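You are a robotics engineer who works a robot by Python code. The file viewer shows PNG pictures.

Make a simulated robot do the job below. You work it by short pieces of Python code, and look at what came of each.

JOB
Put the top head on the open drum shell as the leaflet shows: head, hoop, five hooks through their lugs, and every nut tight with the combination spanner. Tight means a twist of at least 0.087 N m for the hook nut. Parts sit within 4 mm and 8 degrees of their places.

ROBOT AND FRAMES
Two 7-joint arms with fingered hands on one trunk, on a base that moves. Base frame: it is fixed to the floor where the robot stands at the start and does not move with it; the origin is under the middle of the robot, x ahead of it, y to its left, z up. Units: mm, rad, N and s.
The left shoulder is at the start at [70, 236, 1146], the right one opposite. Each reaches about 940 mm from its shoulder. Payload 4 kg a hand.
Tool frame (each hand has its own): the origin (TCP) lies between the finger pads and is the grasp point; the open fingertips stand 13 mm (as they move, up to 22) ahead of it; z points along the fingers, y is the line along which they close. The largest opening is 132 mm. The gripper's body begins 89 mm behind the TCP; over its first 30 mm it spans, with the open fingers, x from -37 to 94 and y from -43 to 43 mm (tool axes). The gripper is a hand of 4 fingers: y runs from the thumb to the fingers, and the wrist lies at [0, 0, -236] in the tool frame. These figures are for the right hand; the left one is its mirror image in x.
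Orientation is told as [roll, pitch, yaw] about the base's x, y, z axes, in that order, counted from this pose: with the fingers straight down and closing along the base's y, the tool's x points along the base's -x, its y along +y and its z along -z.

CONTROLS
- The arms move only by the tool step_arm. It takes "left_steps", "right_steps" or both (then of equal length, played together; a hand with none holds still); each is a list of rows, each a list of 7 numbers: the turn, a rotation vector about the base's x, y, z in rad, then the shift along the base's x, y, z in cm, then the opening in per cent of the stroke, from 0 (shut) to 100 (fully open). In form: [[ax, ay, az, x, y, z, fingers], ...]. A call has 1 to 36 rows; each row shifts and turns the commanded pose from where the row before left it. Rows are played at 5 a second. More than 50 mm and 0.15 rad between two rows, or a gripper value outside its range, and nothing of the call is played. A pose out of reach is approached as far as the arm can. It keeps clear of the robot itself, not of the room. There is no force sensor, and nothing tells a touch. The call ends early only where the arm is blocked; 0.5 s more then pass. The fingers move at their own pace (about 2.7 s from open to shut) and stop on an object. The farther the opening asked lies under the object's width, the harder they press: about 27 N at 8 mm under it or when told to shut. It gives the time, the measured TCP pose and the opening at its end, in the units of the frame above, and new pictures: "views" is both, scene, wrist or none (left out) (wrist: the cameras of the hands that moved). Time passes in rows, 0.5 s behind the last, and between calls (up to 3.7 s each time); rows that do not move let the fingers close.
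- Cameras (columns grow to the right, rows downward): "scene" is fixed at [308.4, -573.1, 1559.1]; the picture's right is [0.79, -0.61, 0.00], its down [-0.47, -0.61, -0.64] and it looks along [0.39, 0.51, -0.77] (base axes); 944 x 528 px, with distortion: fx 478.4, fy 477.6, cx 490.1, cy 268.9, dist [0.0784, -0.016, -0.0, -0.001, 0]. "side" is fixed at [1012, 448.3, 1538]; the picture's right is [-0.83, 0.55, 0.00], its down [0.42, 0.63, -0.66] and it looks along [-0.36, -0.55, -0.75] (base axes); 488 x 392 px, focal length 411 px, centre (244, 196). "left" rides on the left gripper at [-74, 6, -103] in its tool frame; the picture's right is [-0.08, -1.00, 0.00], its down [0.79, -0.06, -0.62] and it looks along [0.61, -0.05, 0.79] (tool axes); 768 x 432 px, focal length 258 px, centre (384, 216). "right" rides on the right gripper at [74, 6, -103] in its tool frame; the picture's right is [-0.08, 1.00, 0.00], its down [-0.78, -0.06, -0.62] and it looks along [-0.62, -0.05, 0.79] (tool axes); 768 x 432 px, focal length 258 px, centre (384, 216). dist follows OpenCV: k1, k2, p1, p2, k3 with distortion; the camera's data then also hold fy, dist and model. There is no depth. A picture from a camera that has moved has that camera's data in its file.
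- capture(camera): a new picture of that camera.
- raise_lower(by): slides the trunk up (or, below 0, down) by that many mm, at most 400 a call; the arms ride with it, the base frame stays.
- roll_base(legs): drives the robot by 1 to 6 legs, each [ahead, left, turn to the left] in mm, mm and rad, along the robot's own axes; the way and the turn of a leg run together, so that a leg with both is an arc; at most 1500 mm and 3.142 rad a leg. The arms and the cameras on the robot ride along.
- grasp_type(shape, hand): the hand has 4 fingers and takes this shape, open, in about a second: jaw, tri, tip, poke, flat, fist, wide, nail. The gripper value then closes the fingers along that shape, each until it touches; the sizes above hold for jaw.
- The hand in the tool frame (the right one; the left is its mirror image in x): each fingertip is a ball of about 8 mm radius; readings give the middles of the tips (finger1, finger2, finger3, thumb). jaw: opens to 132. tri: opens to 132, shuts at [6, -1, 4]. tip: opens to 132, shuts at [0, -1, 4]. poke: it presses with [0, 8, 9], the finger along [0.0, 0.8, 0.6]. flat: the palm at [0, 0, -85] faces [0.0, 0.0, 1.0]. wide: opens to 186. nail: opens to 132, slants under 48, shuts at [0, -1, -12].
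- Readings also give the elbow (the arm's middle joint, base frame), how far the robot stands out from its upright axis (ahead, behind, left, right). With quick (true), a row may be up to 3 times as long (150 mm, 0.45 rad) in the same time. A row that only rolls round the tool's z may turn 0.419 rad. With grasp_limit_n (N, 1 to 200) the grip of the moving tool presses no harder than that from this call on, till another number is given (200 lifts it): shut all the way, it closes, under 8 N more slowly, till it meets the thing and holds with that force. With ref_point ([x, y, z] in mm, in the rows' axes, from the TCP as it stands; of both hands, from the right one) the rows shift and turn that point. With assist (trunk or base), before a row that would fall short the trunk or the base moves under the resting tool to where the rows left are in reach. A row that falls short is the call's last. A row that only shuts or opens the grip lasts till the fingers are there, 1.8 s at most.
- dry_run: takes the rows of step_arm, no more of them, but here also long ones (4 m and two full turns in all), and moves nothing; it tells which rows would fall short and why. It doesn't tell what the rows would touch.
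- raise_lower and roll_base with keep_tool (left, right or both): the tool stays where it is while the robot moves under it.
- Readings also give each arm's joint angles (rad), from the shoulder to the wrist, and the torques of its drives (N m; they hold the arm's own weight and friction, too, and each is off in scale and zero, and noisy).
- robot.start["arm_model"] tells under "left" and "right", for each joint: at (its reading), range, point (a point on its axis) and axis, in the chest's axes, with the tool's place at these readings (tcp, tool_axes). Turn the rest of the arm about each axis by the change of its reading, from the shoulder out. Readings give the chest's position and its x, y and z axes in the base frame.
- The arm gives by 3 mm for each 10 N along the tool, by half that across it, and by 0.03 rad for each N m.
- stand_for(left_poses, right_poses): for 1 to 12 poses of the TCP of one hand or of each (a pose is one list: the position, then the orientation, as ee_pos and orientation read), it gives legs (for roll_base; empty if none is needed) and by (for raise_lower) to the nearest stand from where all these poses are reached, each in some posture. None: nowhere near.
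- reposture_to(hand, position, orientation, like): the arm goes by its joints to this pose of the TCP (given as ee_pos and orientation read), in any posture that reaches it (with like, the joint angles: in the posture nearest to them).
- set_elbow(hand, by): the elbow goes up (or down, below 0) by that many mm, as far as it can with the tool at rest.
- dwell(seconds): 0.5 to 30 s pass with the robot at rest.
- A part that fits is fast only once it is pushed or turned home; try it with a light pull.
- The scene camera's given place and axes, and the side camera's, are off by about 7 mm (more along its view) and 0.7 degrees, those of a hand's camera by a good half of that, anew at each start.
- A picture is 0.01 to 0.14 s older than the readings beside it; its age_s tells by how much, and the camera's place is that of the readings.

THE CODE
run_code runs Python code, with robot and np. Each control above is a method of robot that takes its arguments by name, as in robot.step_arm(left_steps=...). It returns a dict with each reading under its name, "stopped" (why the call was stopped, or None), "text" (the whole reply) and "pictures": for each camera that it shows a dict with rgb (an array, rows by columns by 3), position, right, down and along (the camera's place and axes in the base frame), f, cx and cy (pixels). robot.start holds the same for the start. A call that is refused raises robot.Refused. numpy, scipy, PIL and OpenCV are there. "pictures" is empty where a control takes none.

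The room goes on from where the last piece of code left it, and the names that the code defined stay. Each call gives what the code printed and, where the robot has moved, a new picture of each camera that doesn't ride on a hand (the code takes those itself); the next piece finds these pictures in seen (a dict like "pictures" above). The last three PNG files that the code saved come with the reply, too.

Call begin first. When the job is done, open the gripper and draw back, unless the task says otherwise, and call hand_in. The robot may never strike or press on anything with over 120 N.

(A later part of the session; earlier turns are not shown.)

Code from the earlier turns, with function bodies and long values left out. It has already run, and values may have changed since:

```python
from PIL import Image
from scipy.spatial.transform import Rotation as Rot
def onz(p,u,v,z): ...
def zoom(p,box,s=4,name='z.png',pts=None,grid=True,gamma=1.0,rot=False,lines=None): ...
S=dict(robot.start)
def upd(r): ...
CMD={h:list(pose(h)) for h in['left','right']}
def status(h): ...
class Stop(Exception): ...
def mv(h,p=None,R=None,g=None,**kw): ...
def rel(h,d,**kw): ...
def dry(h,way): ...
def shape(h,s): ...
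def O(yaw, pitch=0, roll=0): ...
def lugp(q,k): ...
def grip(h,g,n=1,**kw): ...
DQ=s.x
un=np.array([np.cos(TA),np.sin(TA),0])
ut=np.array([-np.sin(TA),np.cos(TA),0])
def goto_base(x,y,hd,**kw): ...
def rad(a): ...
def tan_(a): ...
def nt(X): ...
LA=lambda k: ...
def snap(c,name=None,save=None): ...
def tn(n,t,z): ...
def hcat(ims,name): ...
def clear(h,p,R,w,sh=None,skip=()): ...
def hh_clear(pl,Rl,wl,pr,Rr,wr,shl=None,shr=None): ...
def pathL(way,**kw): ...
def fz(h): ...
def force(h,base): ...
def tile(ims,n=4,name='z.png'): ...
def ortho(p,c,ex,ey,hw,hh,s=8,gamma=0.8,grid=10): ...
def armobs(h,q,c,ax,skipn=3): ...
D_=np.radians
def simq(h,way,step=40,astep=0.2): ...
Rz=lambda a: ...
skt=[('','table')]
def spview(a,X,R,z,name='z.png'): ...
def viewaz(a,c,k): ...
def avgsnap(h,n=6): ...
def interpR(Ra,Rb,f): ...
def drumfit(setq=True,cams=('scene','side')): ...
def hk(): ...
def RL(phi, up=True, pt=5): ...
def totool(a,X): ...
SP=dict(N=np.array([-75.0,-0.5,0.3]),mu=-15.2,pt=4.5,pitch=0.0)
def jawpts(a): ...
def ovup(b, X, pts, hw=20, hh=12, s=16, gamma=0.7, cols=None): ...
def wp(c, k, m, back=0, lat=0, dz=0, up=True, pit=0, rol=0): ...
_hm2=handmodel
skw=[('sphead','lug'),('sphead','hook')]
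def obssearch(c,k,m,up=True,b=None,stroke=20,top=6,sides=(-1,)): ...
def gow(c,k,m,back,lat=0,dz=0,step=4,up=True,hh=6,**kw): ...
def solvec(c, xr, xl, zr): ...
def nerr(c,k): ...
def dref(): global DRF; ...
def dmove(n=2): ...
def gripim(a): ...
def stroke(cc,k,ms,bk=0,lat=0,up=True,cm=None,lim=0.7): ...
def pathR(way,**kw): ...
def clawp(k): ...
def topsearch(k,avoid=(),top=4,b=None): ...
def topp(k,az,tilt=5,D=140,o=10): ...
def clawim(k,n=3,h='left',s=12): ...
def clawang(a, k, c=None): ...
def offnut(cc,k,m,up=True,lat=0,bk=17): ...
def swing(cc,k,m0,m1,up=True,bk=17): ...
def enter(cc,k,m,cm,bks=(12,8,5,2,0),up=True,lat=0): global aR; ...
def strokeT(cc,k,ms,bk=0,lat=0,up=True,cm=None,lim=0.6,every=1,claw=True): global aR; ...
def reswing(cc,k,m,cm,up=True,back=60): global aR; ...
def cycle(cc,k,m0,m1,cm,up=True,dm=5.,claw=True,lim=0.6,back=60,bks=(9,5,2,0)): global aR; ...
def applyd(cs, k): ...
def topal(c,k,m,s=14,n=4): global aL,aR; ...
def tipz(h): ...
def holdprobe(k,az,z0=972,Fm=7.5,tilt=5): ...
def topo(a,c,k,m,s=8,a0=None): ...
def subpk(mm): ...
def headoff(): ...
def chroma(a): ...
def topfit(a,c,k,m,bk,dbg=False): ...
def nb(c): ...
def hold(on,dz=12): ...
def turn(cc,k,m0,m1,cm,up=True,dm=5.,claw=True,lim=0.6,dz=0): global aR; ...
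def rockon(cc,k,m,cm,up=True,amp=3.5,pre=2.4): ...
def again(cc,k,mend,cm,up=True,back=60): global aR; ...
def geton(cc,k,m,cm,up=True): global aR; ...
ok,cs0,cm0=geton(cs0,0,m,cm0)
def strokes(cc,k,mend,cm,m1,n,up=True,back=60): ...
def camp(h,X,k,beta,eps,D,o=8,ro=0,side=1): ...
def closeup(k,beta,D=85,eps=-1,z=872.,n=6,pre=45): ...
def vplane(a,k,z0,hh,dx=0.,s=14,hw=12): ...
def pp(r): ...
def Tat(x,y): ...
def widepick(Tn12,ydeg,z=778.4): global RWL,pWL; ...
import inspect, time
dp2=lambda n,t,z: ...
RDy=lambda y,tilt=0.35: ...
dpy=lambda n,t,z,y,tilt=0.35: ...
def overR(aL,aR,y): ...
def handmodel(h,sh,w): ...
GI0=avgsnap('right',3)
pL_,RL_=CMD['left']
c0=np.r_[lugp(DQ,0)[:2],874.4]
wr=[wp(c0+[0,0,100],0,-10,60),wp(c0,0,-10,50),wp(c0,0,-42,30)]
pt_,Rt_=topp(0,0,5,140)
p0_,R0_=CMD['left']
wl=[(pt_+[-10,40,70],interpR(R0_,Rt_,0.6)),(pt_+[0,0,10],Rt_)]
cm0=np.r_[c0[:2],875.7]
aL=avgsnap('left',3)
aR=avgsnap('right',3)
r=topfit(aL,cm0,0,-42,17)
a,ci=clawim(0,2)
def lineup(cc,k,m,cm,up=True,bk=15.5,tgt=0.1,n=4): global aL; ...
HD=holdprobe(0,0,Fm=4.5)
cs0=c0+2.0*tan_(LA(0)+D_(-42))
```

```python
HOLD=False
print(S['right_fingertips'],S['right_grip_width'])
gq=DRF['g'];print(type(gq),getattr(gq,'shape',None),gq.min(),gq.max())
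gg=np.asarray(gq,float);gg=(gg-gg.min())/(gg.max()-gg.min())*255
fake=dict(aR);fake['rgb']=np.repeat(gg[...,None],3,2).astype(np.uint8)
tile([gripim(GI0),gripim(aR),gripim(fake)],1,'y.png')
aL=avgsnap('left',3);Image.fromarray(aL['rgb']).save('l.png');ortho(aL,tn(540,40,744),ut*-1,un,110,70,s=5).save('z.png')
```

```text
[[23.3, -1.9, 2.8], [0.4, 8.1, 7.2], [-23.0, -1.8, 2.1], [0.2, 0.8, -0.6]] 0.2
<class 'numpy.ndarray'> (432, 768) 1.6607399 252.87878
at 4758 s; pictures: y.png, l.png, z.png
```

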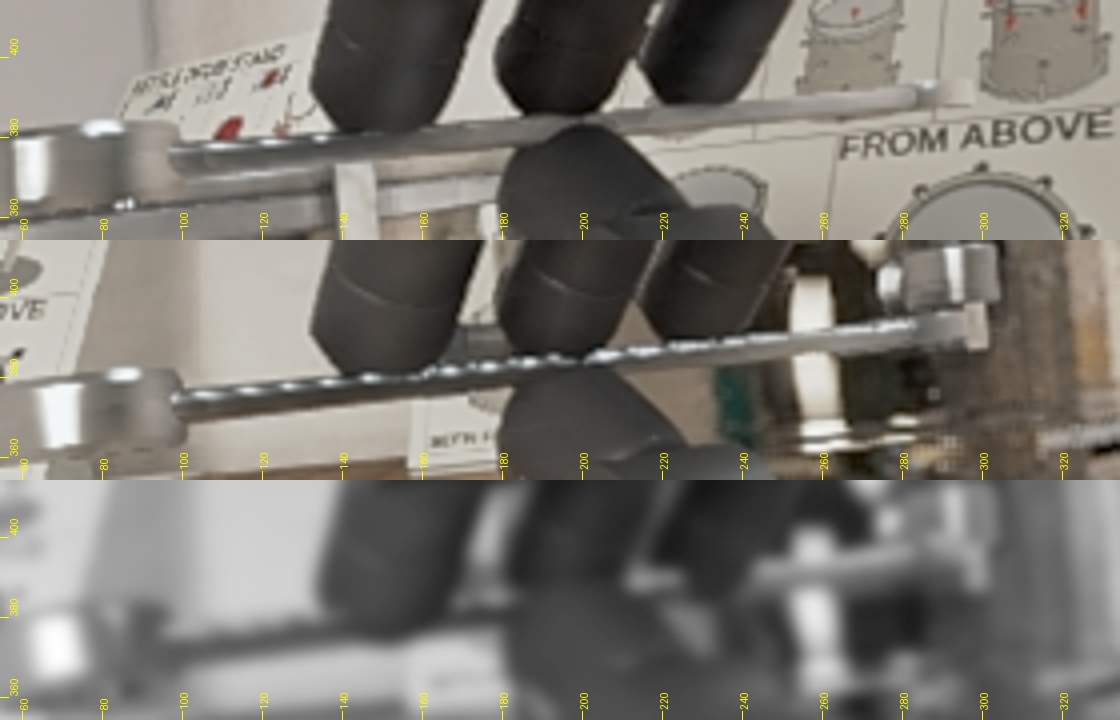

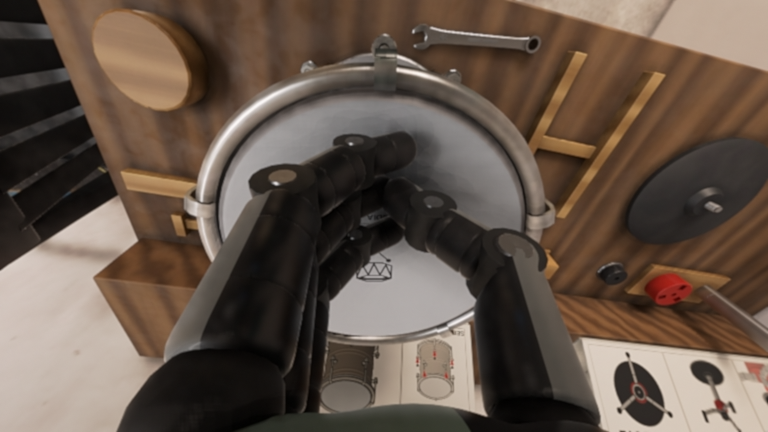

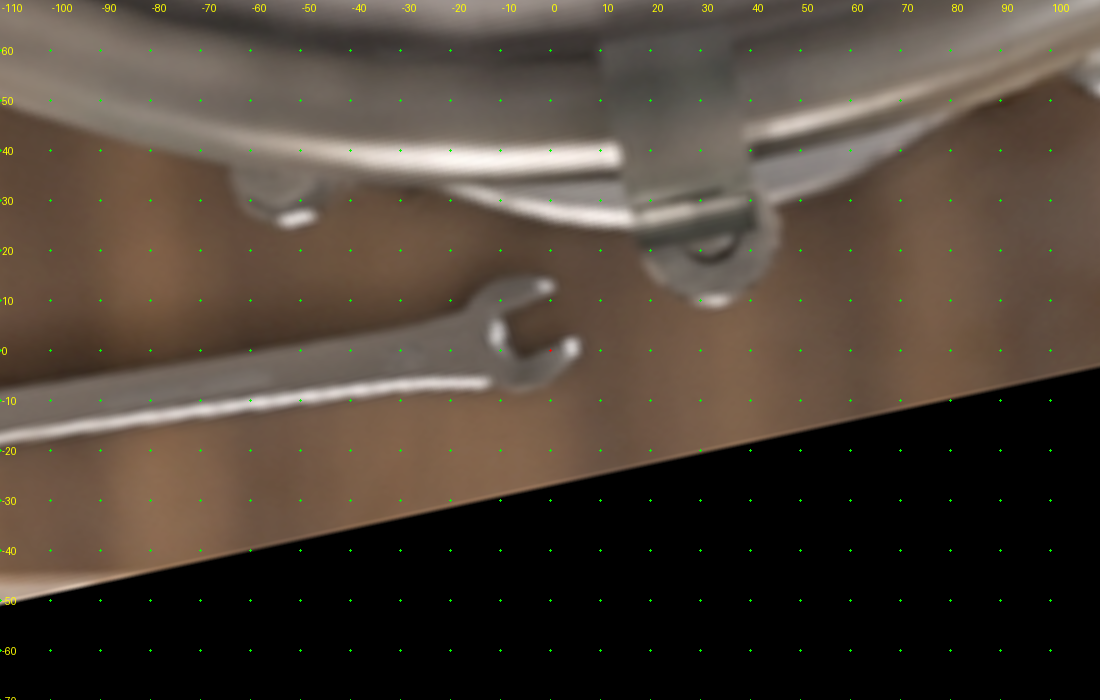

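```python
print(onz(aL,534,43,746),nt(onz(aL,534,43,746)),nt(onz(aL,420,37,743)))
hold(False);pR_,RRc=CMD['right']
pathR([(pR_+[-25,-30,20],RRc),(np.array([430,-330,1000.]),RL(60))],step=25,quiet=True)
shape('right','tip');grip('right',14,3,grasp_limit_n=12);print(S['right_fingertips'])
Hn=tn(544.5,45.5,743);Rn=onz(aL,534,43,746);ax_=(Hn-Rn)*[1,1,0];ax_/=np.linalg.norm(ax_);azS=np.arctan2(ax_[1],ax_[0]);XS=np.r_[Hn[:2],0]-57.5*ax_;print(np.degrees(azS),XS,nt(XS))
RN=O(azS+np.pi)
for z in(739,765,800,900,980):print(z,clear('left',XS+[0,0,z],RN,21,sh='nail',skip=skt))
p0_,R0_=CMD['left']
wl=[(p0_+[0,0,60],R0_),(XS+[-40,40,1040],RN),(XS+[-40,40,880],RN),(XS+[0,0,765],RN)];print(simq('left',wl),dry('left',wl)[:60])
```

```text
[541.343  94.085 746.   ] [522.918 168.705 746.   ] [543.957  44.702 743.   ]
[[23.0, 96.7, -7.9], [0.4, 17.5, 4.4], [-23.4, 99.9, -8.0], [-0.7, -19.0, 3.2]]
-88.08547081946864 [543.601  26.542   0.   ] [534.579 102.138   0.   ]
739 (-6.8, 'palm', 'low4')
765 (9.9, 'body', 'flange')
800 (0.4, 'box', 'flange')
900 (11.2, 'thumb', 'flange')
980 (35.6, 'thumbdist', 'hoop')
((0.27, 3, 1), (2, 'hoop', 19), array([ 1.73,  0.56, -2.17,  1.81, -1.04,  0.01, -0.12])) every row is in reach
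left fingertips at the last pose, as n
at 4770 s; pictures: scene, side
```

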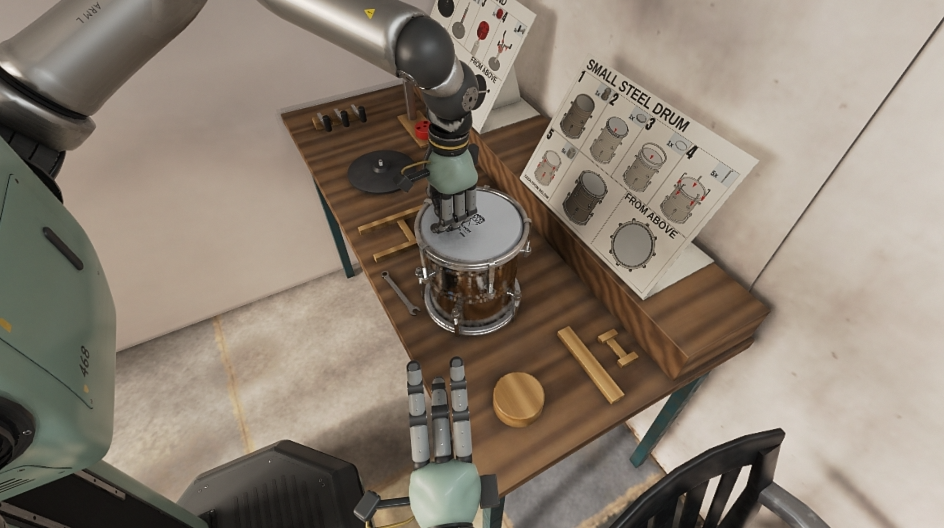

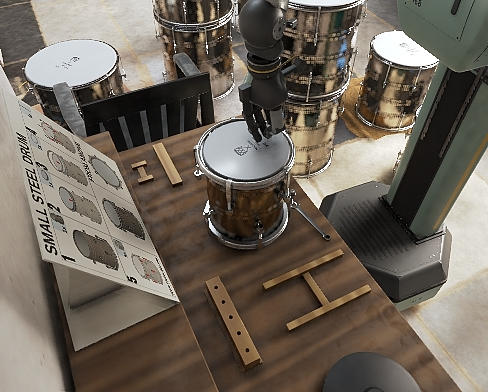

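```python
print(nt(onz(aL,578,53,750)),nt(onz(aL,655,73,750)))
for L in(57.5,61):
  for ty in(0,6,10):
    for tx in(0,3):
        R_=Rot.from_rotvec(ax_*D_(tx)).as_matrix()@Rot.from_rotvec(np.cross([0,0,1],-ax_)*D_(ty)).as_matrix()@RN;X=np.r_[Hn[:2],0]-L*ax_
        print(L,ty,tx,np.round([-R_[:,2]@un,-R_[:,2]@ut],2),clear('left',X+[0,0,737],R_,19,sh='nail',skip=skt),clear('left',X+[0,0,765],R_,19,sh='nail',skip=skt),simq('left',[(X+[-40,40,1040],R_),(X+[-40,40,800],R_),(X+[0,0,737],R_)])[:2])
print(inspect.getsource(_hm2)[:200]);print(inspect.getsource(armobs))
```

```text
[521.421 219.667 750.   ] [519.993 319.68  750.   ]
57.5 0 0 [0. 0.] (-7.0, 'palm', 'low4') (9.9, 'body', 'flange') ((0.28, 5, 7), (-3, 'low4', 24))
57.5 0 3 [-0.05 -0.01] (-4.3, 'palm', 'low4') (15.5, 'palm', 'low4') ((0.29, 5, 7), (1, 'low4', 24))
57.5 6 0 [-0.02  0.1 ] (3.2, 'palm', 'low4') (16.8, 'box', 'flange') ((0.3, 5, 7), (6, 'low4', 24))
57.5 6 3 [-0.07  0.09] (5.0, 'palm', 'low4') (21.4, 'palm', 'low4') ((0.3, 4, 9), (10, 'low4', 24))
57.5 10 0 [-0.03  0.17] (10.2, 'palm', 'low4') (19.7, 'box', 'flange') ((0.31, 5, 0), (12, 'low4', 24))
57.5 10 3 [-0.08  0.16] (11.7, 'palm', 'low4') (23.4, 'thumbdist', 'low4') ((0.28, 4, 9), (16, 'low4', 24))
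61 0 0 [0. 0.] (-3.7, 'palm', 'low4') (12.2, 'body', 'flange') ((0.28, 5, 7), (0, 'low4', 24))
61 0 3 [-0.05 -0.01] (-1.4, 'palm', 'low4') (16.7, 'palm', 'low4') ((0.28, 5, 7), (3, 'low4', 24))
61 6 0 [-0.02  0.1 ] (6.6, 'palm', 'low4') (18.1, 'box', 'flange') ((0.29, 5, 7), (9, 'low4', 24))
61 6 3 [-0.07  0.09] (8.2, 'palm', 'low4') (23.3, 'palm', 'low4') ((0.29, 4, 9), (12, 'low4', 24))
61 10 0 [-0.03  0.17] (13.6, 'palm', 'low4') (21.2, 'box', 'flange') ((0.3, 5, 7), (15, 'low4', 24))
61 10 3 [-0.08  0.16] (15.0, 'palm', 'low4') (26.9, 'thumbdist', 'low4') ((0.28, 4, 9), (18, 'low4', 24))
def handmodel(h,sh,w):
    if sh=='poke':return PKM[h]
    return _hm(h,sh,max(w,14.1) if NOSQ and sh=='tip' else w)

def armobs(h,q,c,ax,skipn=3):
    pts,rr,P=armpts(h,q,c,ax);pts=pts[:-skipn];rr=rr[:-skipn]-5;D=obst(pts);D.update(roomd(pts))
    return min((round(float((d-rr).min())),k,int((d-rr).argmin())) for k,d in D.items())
at 4770 s; pictures: none, as the robot has not moved
```

```python
RNl=Rot.from_rotvec(ax_*D_(1.5)).as_matrix()@Rot.from_rotvec(np.cross([0,0,1],-ax_)*D_(7)).as_matrix()@RN
p0_,R0_=CMD['left']
pathL([(p0_+[0,0,60],R0_),(XS+[-50,50,1050],RNl)],step=25,quiet=True)
shape('left','nail');grip('left',15,4,grasp_limit_n=200);print(S['left_grip_width'],S['left_fingertips'])
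pathL([(XS+[-35,35,900],RNl),(XS+[-15,20,800],RNl),(XS+[0,2,762],RNl)],step=20,quiet=True,skip=skt);upd(robot.dwell(seconds=0.5));a=avgsnap('left',2);ex,ey=spview(a,XS,RN,744.5);print(ex,ey,status('left'))
zoom(a,(150,0,620,300),2,'y.png',gamma=0.7)
```

```text
hand-hand (259.9, 'fin', 'fintip')
19.6 [[-22.6, 103.1, -12.3], [-0.2, 16.9, -10.6], [23.1, 96.4, -8.7], [0.1, -19.5, -12.8]]
hand-hand (308.3, 'box', 'thumbtip')
tp rel [  1.9   1.  762.4]
[-0.033  0.999 -0.   ] [-0.999 -0.033  0.   ] left p=[542.8  28.6 762.2] o=[-0.03   0.118  1.603] w=19.3 err=[-0.8  0.1  0.2] aerr=[ 0.004 -0.003  0.002] q=[ 1.69  0.7  -2.13  1.88 -0.96 -0.06 -0.19]
at 4782 s; pictures: scene, side, z.png, y.png
```

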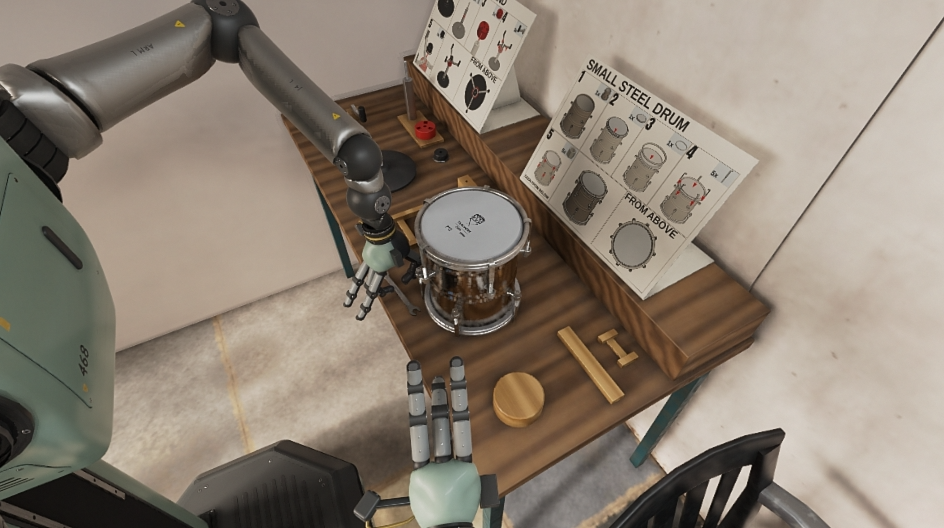

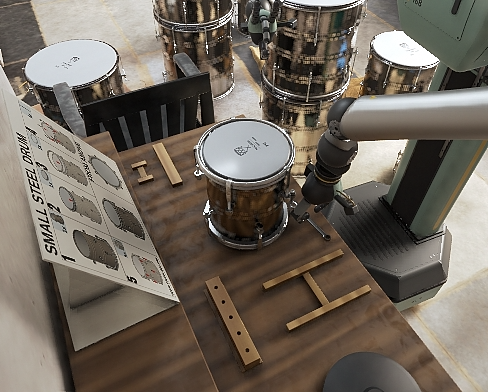

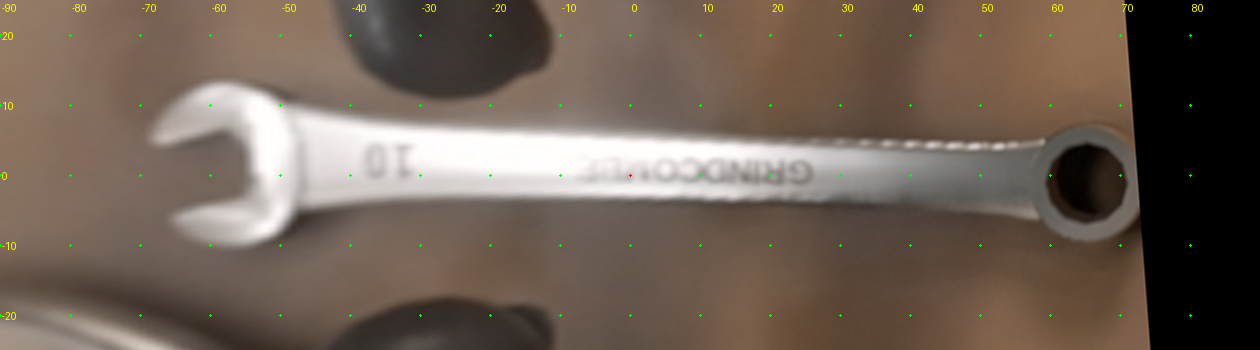

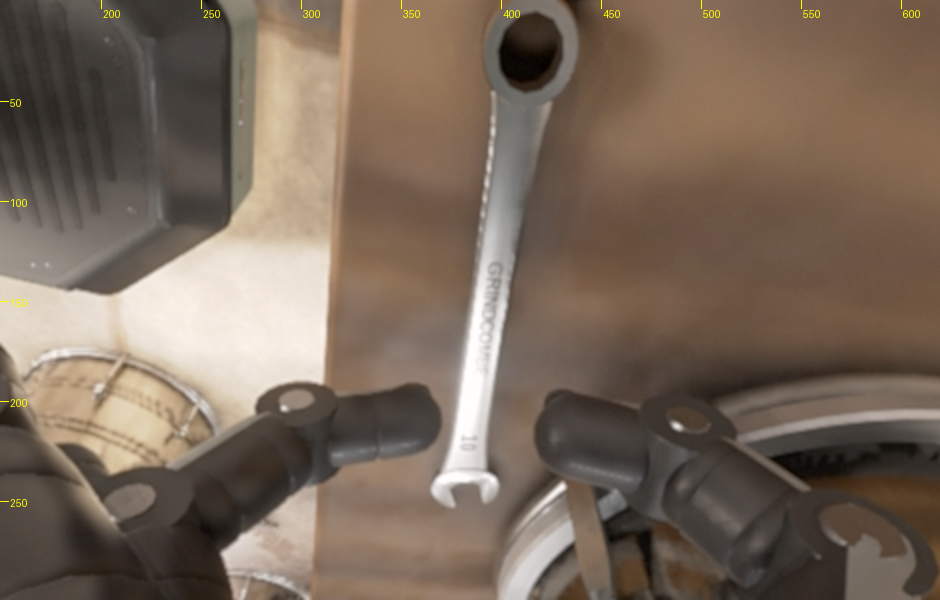

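```python
T2=XS-2.2*ex+1.7*ey;RN2=Rz(D_(-1))@RNl;print(clear('left',T2+[0,0,737],RN2,19,skip=skt))
pathL([(T2+[0,0,752],RN2)],step=6,skip=skt,quiet=True,tol=2)
base=None
for z in 740+np.array([6,2,0,-1.5,-2.5,-3.5,-4.3]):
    mv('left',T2+[0,0,z],RN2,step=5,quiet=True,skip=skt,tol=2);a=snap('left')
    if base is None:base=fz('left')[1]
    F=force('left',base);print(round(z,1),np.round(a['tp']-T2,1),F)
    if F[2]>2.5 and z<739:break
NBl=(320,0,450,310);ims=[zoom(a,NBl,2.2,None,gamma=0.7)];rel('left',[0,0,0.8],quiet=True,skip=skt,tol=2)
grip('left',2.02,6,grasp_limit_n=8);a=snap('left');print(S['left_grip_width']);ims.append(zoom(a,NBl,2.2,None,gamma=0.7))
rel('left',[0,0,9],step=2,quiet=True,skip=skt,tol=2);a=snap('left');print(S['left_grip_width']);ims.append(zoom(a,NBl,2.2,None,gamma=0.7))
tile(ims,3,'y.png')
# where to lay it on the drum
for azr in(160,200,217):
    Rl=Rz(D_(azr)-(azS+np.pi))@RNl;Xl=np.r_[DQ[:2],0]+60*rad(D_(azr))
    print(azr,simq('left',[(T2+[-30,30,900],RN2),(T2+[-30,30,1000],RN2),(Xl+[0,0,1000],Rl),(Xl+[0,0,963],Rl)]))
```

```text
(3.9, 'palm', 'low4')
hand-hand (306.0, 'box', 'thumbtip')
746.0 [ -0.7  -0.1 746.7] [-0. -0. -0.]
742.0 [ -0.8  -1.3 742.2] [0.  2.1 2.5]
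740.0 [ -0.9  -0.8 740.8] [0.5 1.1 1.7]
738.5 [  0.8  -0.5 738.2] [0.8 1.7 0.9]
737.5 [ -0.7  -0.4 737.9] [-0.1  2.   2.3]
736.5 [ -0.2  -0.3 737.6] [-1.   2.3  5.2]
5.2
4.1
160 ((0.29, 5, 6), (29, 'flange', 22), array([ 2.16,  0.36, -2.18,  1.72, -1.09,  0.36,  1.16]))
200 ((0.29, 5, 6), (29, 'flange', 22), array([ 2.15,  0.16, -2.22,  1.57, -1.11,  0.47,  1.89]))
217 ((0.29, 5, 6), (29, 'flange', 22), array([ 2.13,  0.07, -2.24,  1.44, -1.13,  0.54,  2.15]))
at 4791 s; pictures: scene, side, y.png
```

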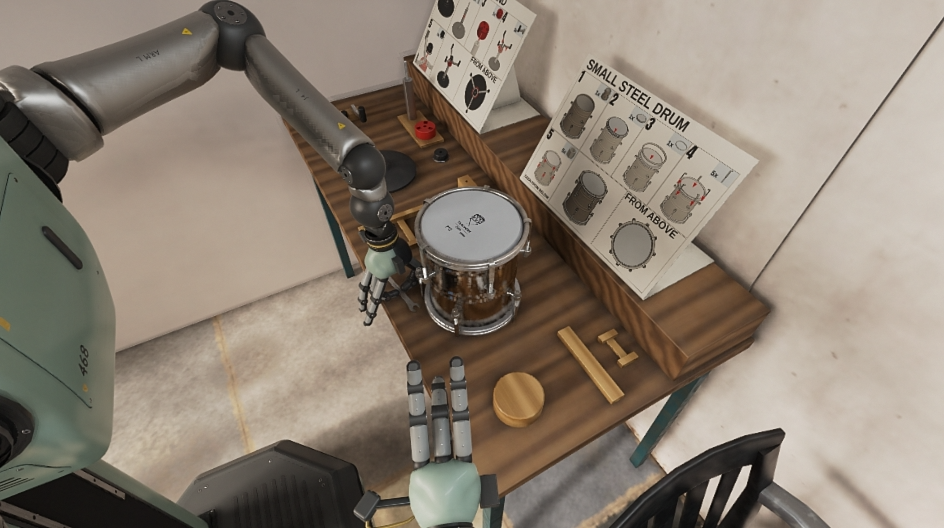

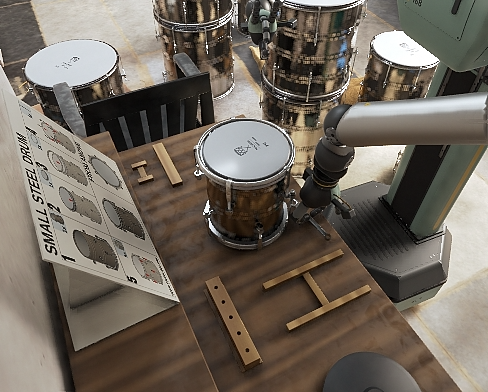

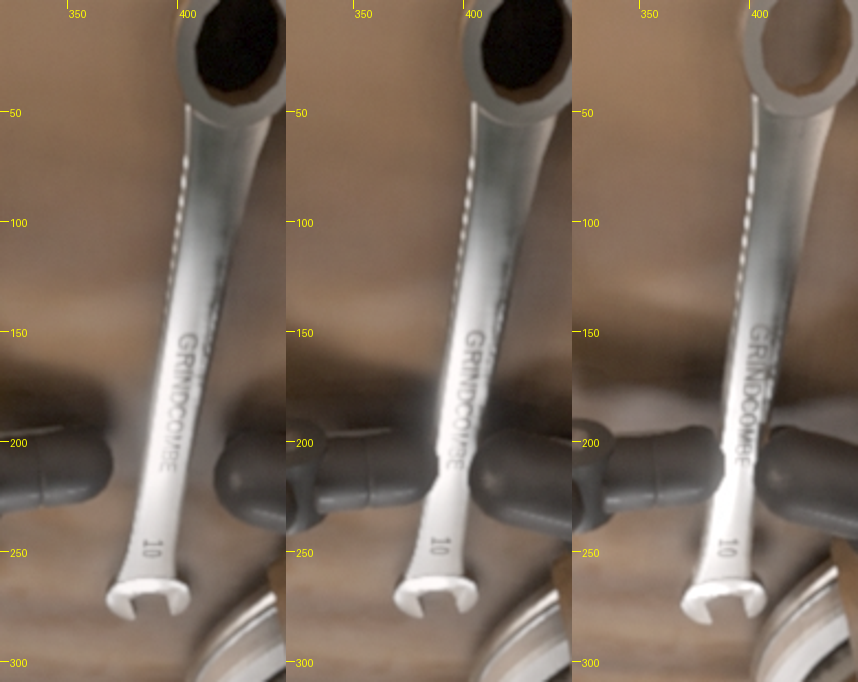

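```python
azr=155.;Rl=Rz(D_(azr)-(azS+np.pi)+D_(1))@RN2;Xl=np.r_[DQ[:2],0]+62*rad(D_(azr))
print([clear('left',Xl+[0,0,z],Rl,4,skip=[('fin','shell'),('thumb','shell')]) for z in(975,962)])
skD=[('fin','shell'),('thumb','shell'),('fin','hoop'),('thumb','hoop')]
pathL([(T2+[-5,15,770],RN2),(T2+[-8,40,820],RN2),(T2+[-8,40,990],RN2)],step=20,quiet=True,skip=skt,tol=3);a=snap('left');print(S['left_grip_width']);ims=[zoom(a,NBl,2.2,None,gamma=0.7)]
pathL([(Xl+[0,0,985],Rl)],step=15,astep=0.1,quiet=True,skip=skD);a=snap('left');print(S['left_grip_width']);ims.append(zoom(a,NBl,2.2,None,gamma=0.7))
base=None
for z in(972,967,964,962.5,961.5):
    mv('left',Xl+[0,0,z],Rl,step=4,quiet=True,skip=skD,tol=0);a=snap('left')
    if base is None:base=fz('left')[1]
    F=force('left',base);print(z,np.round(a['tp']-Xl,1),F)
    if F[2]>3 and z<965:break
ims.append(zoom(a,NBl,2.2,None,gamma=0.7));tile(ims,3,'y.png');Image.fromarray(a['rgb']).save('l.png')
```

```text
[(0.7, 'sparetip', 'shell'), (-8.1, 'sparetip', 'shell')]
hand-hand (310.8, 'box', 'thumbtip')
3.8
hand-hand (211.0, 'sparetip', 'thumbtip')
3.8
REFUSED clearance (-2.3, 'sparetip', 'shell', 3)
Traceback (most recent call last):
  File "code677", line 8, in <module>
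    mv('left',Xl+[0,0,z],Rl,step=4,quiet=True,skip=skD,tol=0);a=snap('left')
    ~~^^^^^^^^^^^^^^^^^^^^^^^^^^^^^^^^^^^^^^^^^^^^^^^^^^^^^^^
  File "code5", line 65, in mv
    def mv(h,p=None,R=None,g=None,**kw): return path(h,[(p,R,g)],**kw)
                                                ~~~~^^^^^^^^^^^^^^^^^^
  File "code63", line 67, in path
    if c[0]<tol:print('REFUSED clearance',c);raise Stop()
                                             ^^^^^^^^^^^^
Stop
at 4798 s; pictures: scene, side
```

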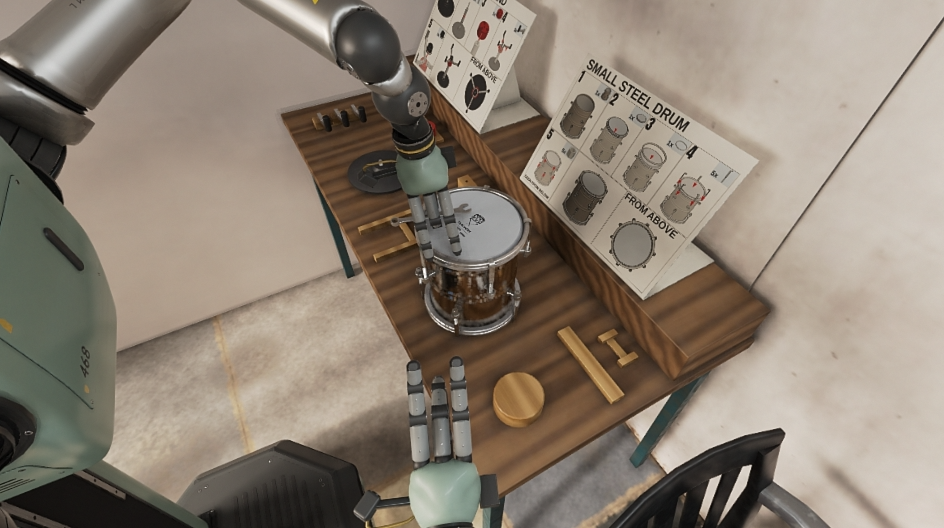

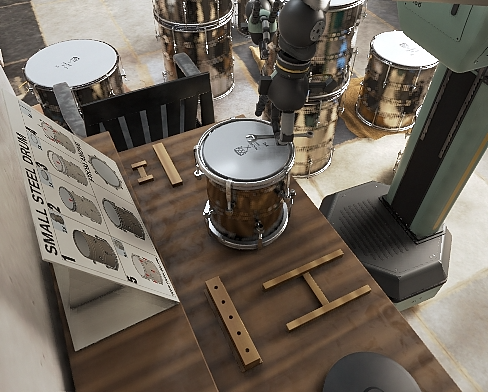

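```python
print(S['left_fingertips'])
for la in(15,24,30,36):
    Xl=np.r_[DQ[:2],0]+57*rad(D_(azr))+la*tan_(D_(azr));c=clear('left',Xl+[0,0,961],Rl,4,skip=skD);print(la,c)
    if c[0]>2:break
pathL([(Xl+[0,0,980],Rl)],step=10,quiet=True,skip=skD,tol=1)
base=None
for z in(972,967,964,962.5,961.5):
    mv('left',Xl+[0,0,z],Rl,step=4,quiet=True,skip=skD,tol=0);a=snap('left')
    if base is None:base=fz('left')[1]
    F=force('left',base);print(z,np.round(a['tp']-Xl,1),F)
    if F[2]>3 and z<965:break
ims.append(zoom(a,NBl,2.2,None,gamma=0.7));tile(ims,3,'y.png');Image.fromarray(a['rgb']).save('l.png')
```

```text
[[-23.2, 83.2, 0.1], [-1.1, 9.0, -10.2], [23.0, 85.1, 0.1], [0.7, -12.4, -12.0]]
15 (-9.4, 'sparetip', 'hoop')
24 (-1.9, 'sparedist', 'hoop')
30 (2.9, 'sparedist', 'hoop')
hand-hand (181.4, 'sparetip', 'thumbtip')
972 [  0.9   0.7 972.8] [-0. -0. -0.]
967 [  1.    0.5 968.2] [ 1.  -3.  -0.4]
964 [  1.1  -0.4 963.7] [ 0.3 -0.7  1.1]
962.5 [  0.6  -0.7 962.9] [-0.6 -0.8  1.3]
961.5 [ -0.7  -0.1 962.8] [ 0.9 -1.6  0.2]
at 4802 s; pictures: scene, side, y.png, l.png
```

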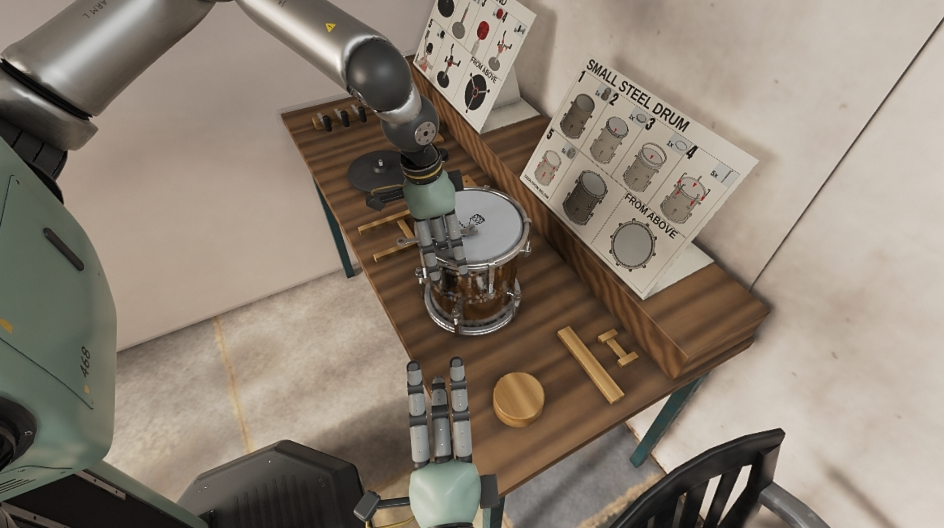

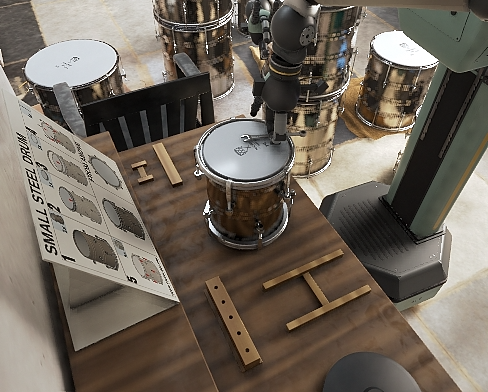

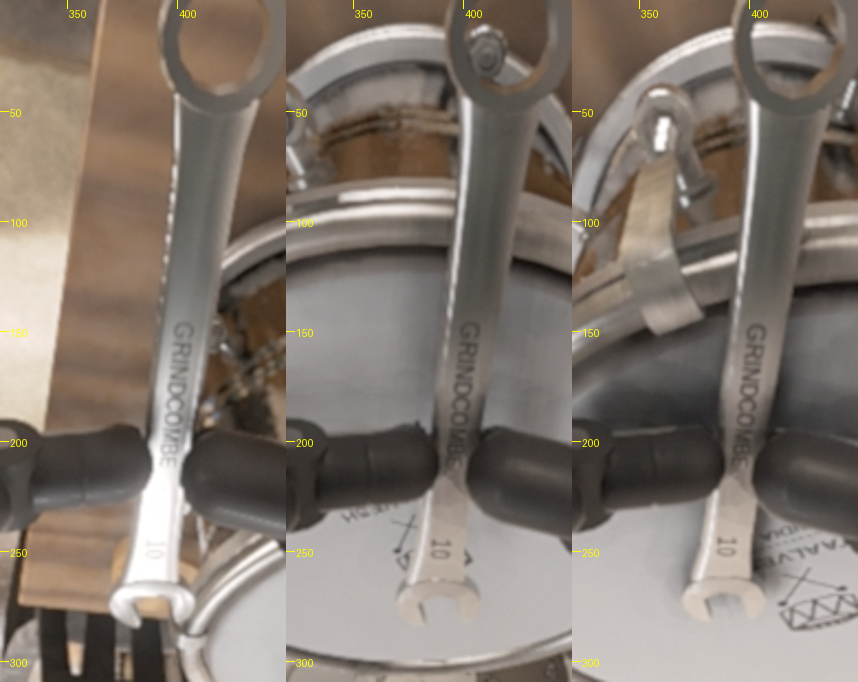

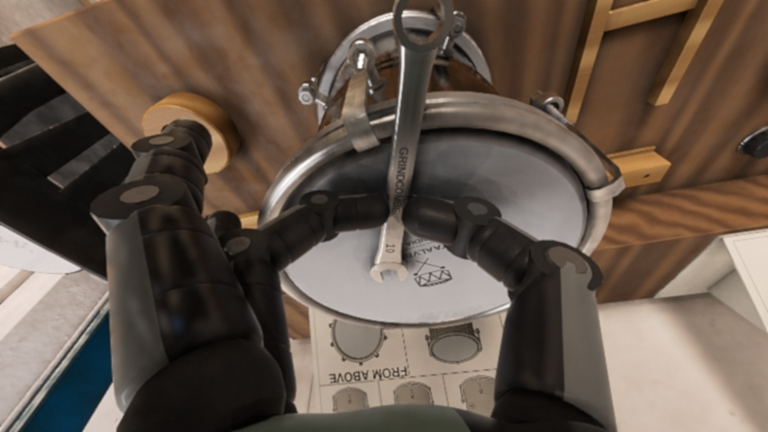

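```python
mv('left',Xl+[0,0,960.3],Rl,step=4,quiet=True,skip=skD,tol=0);print(force('left',base))
grip('left',8,2,grasp_limit_n=5);grip('left',15,2);rel('left',[0,0,25],step=6,quiet=True,skip=skD,tol=-2)
Rg0=Xl+67*rad(D_(azr))+[0,0,967]
# left camera straight above the ring
Rv=O(D_(azr))@Rot.from_euler('y',D_(-20)).as_matrix()
if Rv[:,2]@rad(D_(azr))<0:Rv=O(D_(azr))@Rot.from_euler('y',D_(20)).as_matrix()
pv=Rg0+[0,0,170]-Rv@np.array([-74,6,-103.]);print(pv,simq('left',[(pv,Rv)]),clear('left',pv,Rv,20))
pathL([(CMD['left'][0]+[0,0,25],Rl),(pv,Rv)],step=20,quiet=True);upd(robot.dwell(seconds=0.5));aL=avgsnap('left',3)
RRg=RL(azr-90,pt=0);wr=[(Rg0-RRg@np.array([0,0,130])+10*rad(D_(azr)),RRg),(Rg0-RRg@np.array([0,0,45]),RRg)];print(simq('right',wr),dry('right',wr)[:40],[clear('right',Rg0-RRg@np.array([0,0,b]),RRg,20) for b in(45,4)])
pathR(wr,step=20,quiet=True);upd(robot.dwell(seconds=0.5));aL=avgsnap('left',3);aR=avgsnap('right',3)
ortho(aL,Rg0-45*rad(D_(azr))+[0,0,3],-rad(D_(azr)),-tan_(D_(azr)),90,30,s=7).save('y.png');ovup(aR,Rg0,[Rg0],30,14,14).save('z.png');print(S['right_fingertips'],status('right'))
```

```text
[ 1.4 -2.   2.2]
[ 572.905  -53.15  1014.902] ((0.09, 3, 2), (102, 'hook0', 24), array([ 2.2 , -0.02, -2.47,  1.25, -1.28,  1.14,  0.7 ])) (51.8, 'fintip', 'hook0')
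hand-hand (182.8, 'sparetip', 'thumbtip')
((0.41, 4, 1), (79, 'hoop', 24), array([ 1.25,  0.8 , -1.91,  1.98,  0.36,  0.21,  1.14])) every row is in reach
right fingertips a [(23.5, 'thumbtip', 'hook0'), (12.2, 'thumbdist', 'hook0')]
hand-hand (-18.9, 'sparedist', 'spare')
Traceback (most recent call last):
  File "code679", line 10, in <module>
    pathR(wr,step=20,quiet=True);upd(robot.dwell(seconds=0.5));aL=avgsnap('left',3);aR=avgsnap('right',3)
    ~~~~~^^^^^^^^^^^^^^^^^^^^^^^
  File "code588", line 6, in pathR
    if best[0]<kw.pop('hh',10):raise Stop()
                               ^^^^^^^^^^^^
Stop
at 4810 s; pictures: scene, side
```

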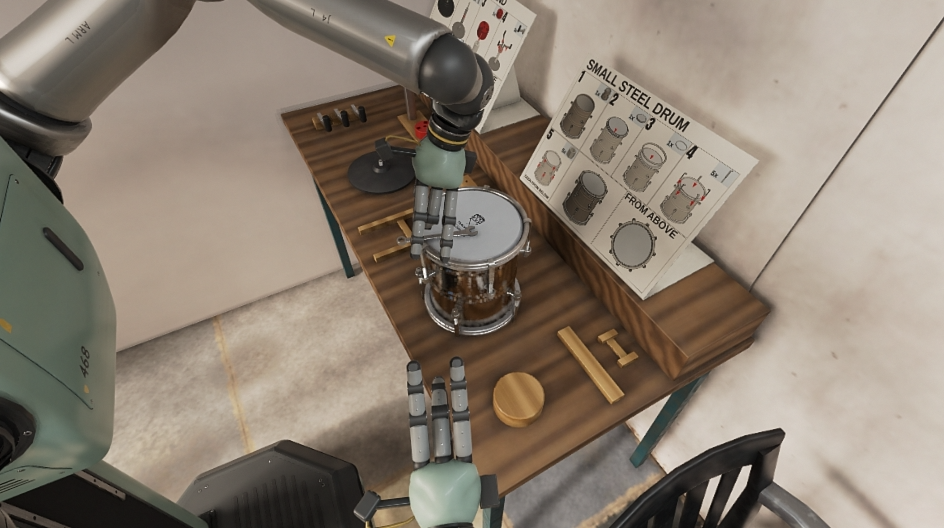

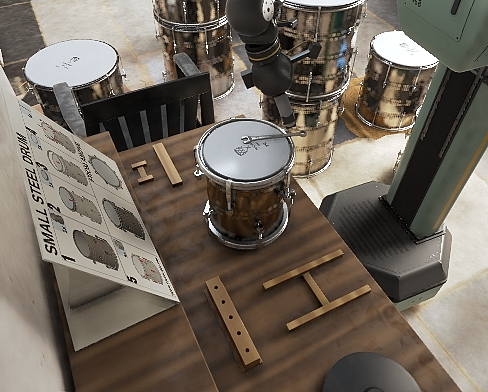

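```python
i0=ortho(aL,Rg0-45*rad(D_(azr))+[0,0,3],-rad(D_(azr)),-tan_(D_(azr)),90,30,s=7)
rel('left',[10,10,30],quiet=True);shape('left','jaw');grip('left',0,3,grasp_limit_n=8)
def toppX(X,az,D=150,o=10,l=np.array([0,0,-1.])):
    C=X-D*l;s=rad(D_(az));s=s-l*(s@l);s/=np.linalg.norm(s)
    z=l*np.cos(D_(o))-s*np.sin(D_(o));x=s*np.cos(D_(o))+l*np.sin(D_(o));R=np.c_[x,np.cross(z,x),z];return C-R@np.array([-74,6,-103.]),R
pv,Rv=toppX(Rg0,10,175);print(simq('left',[(pv,Rv)]),hh_clear(pv,Rv,0,Rg0-RRg@np.array([0,0,4]),RRg,19),clear('left',pv,Rv,0))
pathL([(pv,Rv)],step=20,quiet=True)
pathR(wr,step=20,quiet=True);upd(robot.dwell(seconds=0.5));aL=avgsnap('left',3);aR=avgsnap('right',3)
tile([i0,ortho(aL,Rg0-45*rad(D_(azr))+[0,0,3],-rad(D_(azr)),-tan_(D_(azr)),90,30,s=7)],1,'y.png');ovup(aR,Rg0,[Rg0],30,14,14).save('z.png');print(S['right_fingertips'],status('right'),totool(aR,Rg0))
```

```text
((0.1, 3, 0), (133, 'shell', 24), array([ 2.25,  0.3 , -2.28,  1.49, -1.18,  0.86,  1.45])) (9.4, 'fin', 'sparetip') (47.6, 'fintip', 'shell')
hand-hand (271.0, 'fin', 'fintip')
[[23.0, 96.7, -7.9], [0.4, 17.5, 4.4], [-23.4, 99.9, -8.0], [0.8, -18.4, 3.4]] right p=[519.4 -84.6 965.4] o=[ 1.57   0.003 -0.433] w=17.7 err=[-0.9  0.3 -1.6] aerr=[0.001 0.003 0.003] q=[ 1.28  0.8  -1.95  1.98  0.39  0.21  1.15] [-0.823  1.564 44.85 ]
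at 4823 s; pictures: scene, side, y.png, z.png
```

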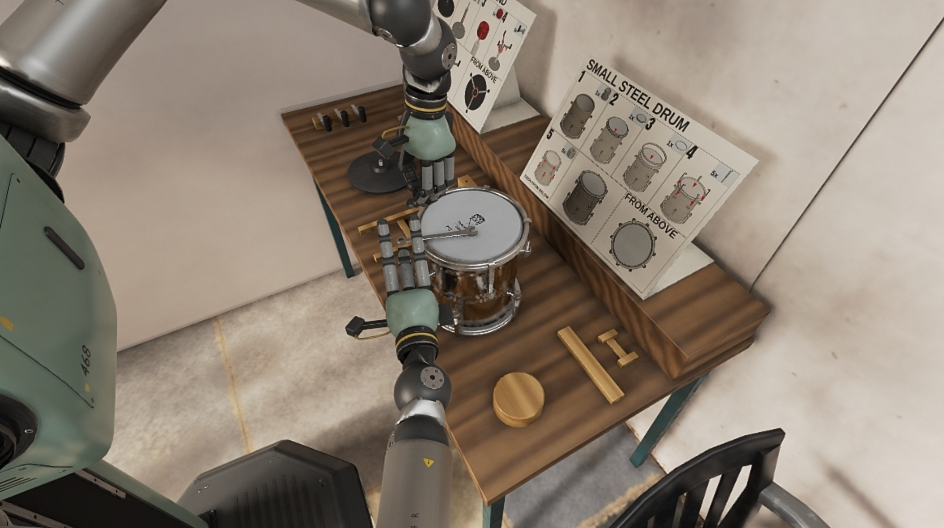

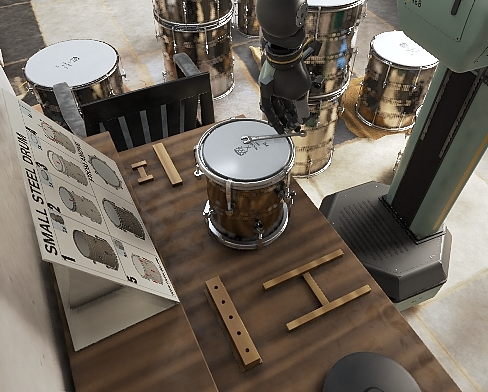

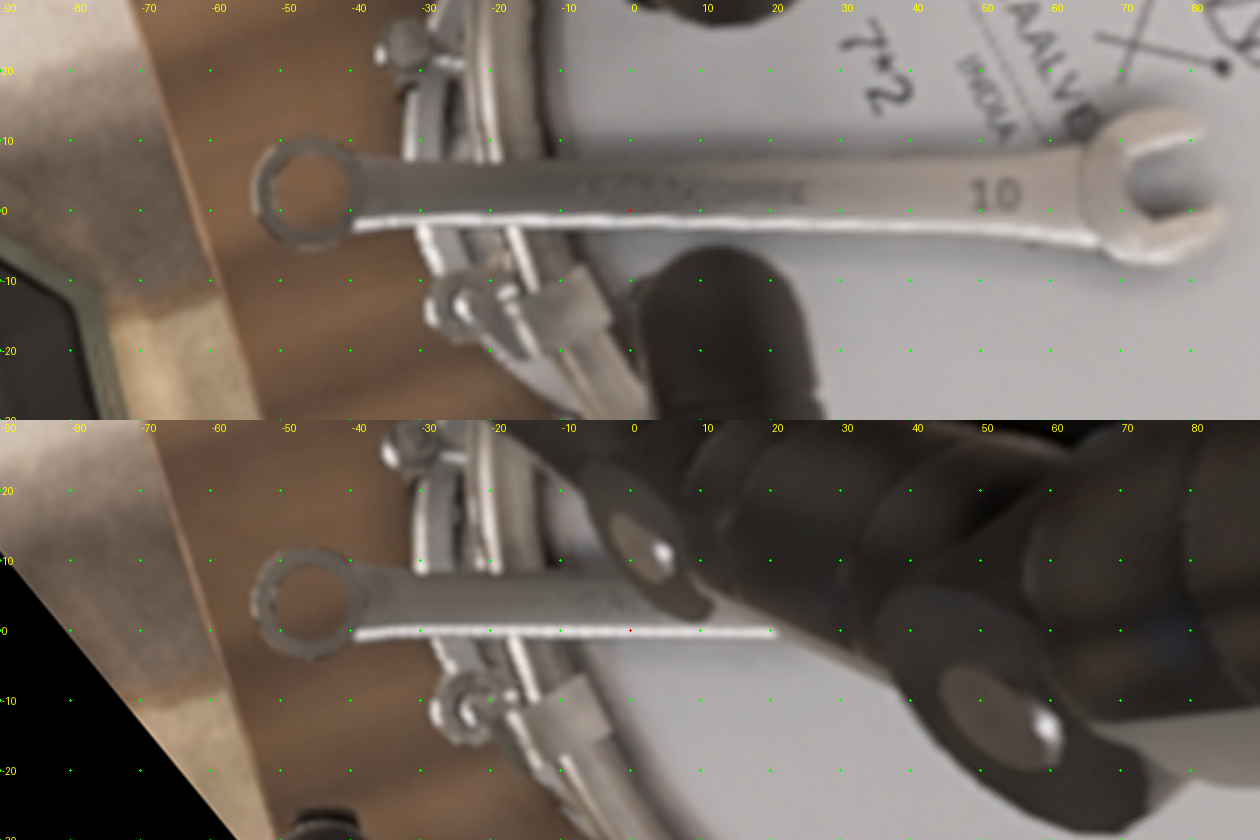

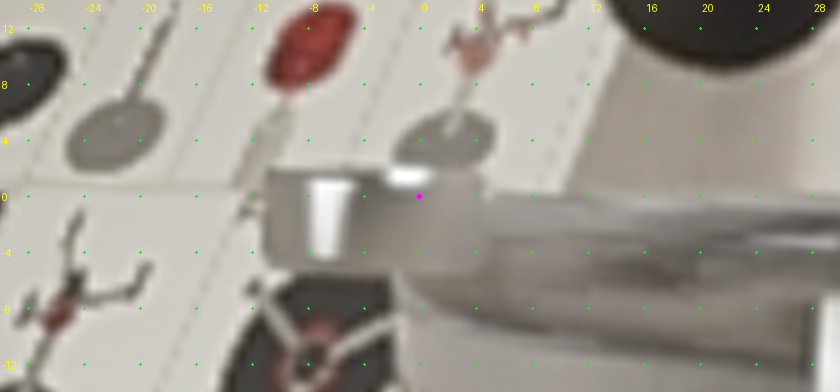

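```python
rel('left',[12,4,12],quiet=True)
pR_=CMD['right'][0]+RRg@np.array([0.9,0.5,44.3+4]);RRg=RL(azr-90,pt=3);pR_=pR_-RRg@np.array([0,0,4.])
pathR([(pR_-RRg@np.array([0,0,20]),RRg),(pR_,RRg)],step=8,quiet=True,tol=3,hh=6);upd(robot.dwell(seconds=0.5));aL=avgsnap('left',3);aR=avgsnap('right',3)
Xc=aR['tp']+aR['tR']@np.array([0,-0.7,4]);print(S['right_fingertips'],status('right'))
hcat([ortho(aL,Xc+[0,0,3.5],-aR['tR'][:,0],aR['tR'][:,2],25,25,s=10,gamma=0.7),ovup(aR,Xc,[Xc],28,25,10)],'z.png')
```

```text
[[23.0, 96.7, -7.9], [0.4, 17.5, 4.4], [-23.4, 99.9, -8.0], [0.8, -18.4, 3.4]] right p=[538.3 -43.6 966.7] o=[ 1.622 -0.002 -0.438] w=17.7 err=[ 0.1  0.7 -0.6] aerr=[-0.002 -0.001 -0.002] q=[ 1.22  0.68 -1.9   1.9   0.43  0.17  1.14]
at 4826 s; pictures: scene, side, z.png
```

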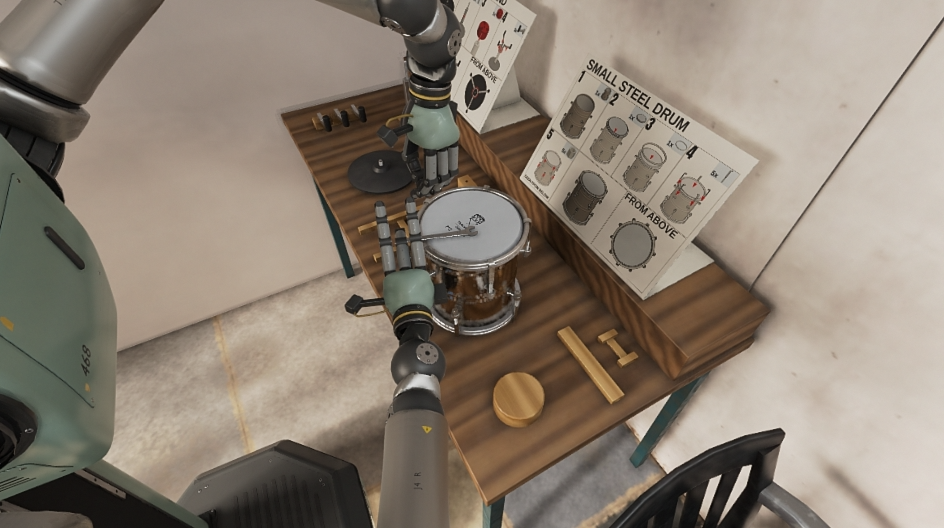

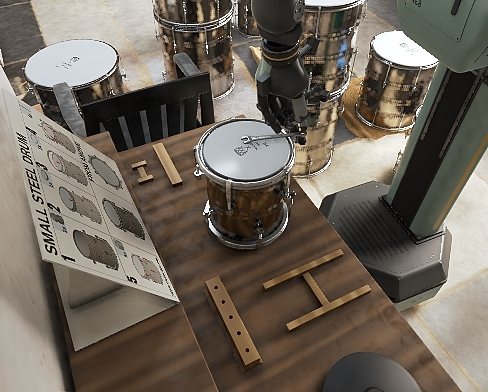

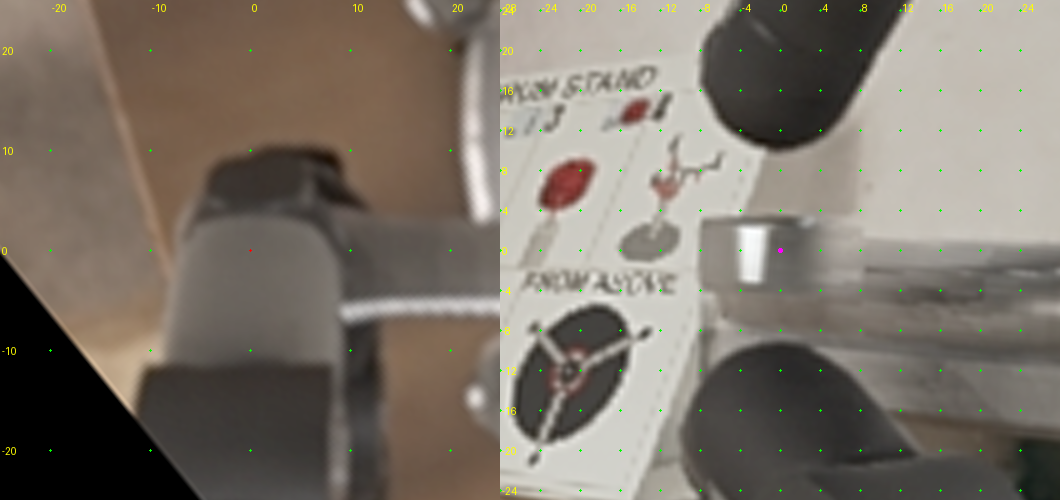

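```python
pR_=pR_+RRg@np.array([1.0,-0.4,-1.8]);pathR([(pR_,RRg)],step=8,quiet=True,tol=3,hh=6)
grip('right',7,3,grasp_limit_n=12);grip('right',0,5,grasp_limit_n=12);print(S['right_fingertips'])
def gripim2(a):return zoom(a,(355,170,425,370),6,None,gamma=0.7).rotate(90,expand=True).crop((0,40,1200,340))
ims=[gripim2(avgsnap('right',2))]
pathR([(pR_+[0,0,8],RRg)],step=2,quiet=True,tol=3,hh=3);upd(robot.dwell(seconds=1));ims.append(gripim2(avgsnap('right',2)));print(S['right_fingertips'])
upd(robot.dwell(seconds=30));aR=avgsnap('right',2);ims.append(gripim2(aR));print(S['right_fingertips']);tile(ims,1)
aL=avgsnap('left',3);Image.fromarray(aR['rgb']).save('r.png')
```

```text
[[23.6, 84.5, 0.8], [0.2, 6.9, 4.8], [-23.3, 83.1, 0.2], [-0.1, -7.5, 3.2]]
hand-hand (14.9, 'findist', 'sparetip')
[[23.1, 77.2, 4.0], [0.2, 6.9, 4.8], [-23.3, 78.4, 3.8], [-0.1, -7.5, 3.2]]
[[23.1, 77.2, 4.0], [0.2, 6.9, 4.8], [-23.3, 78.4, 3.8], [-0.1, -7.5, 3.2]]
at 4862 s; pictures: scene, side, z.png, r.png
```

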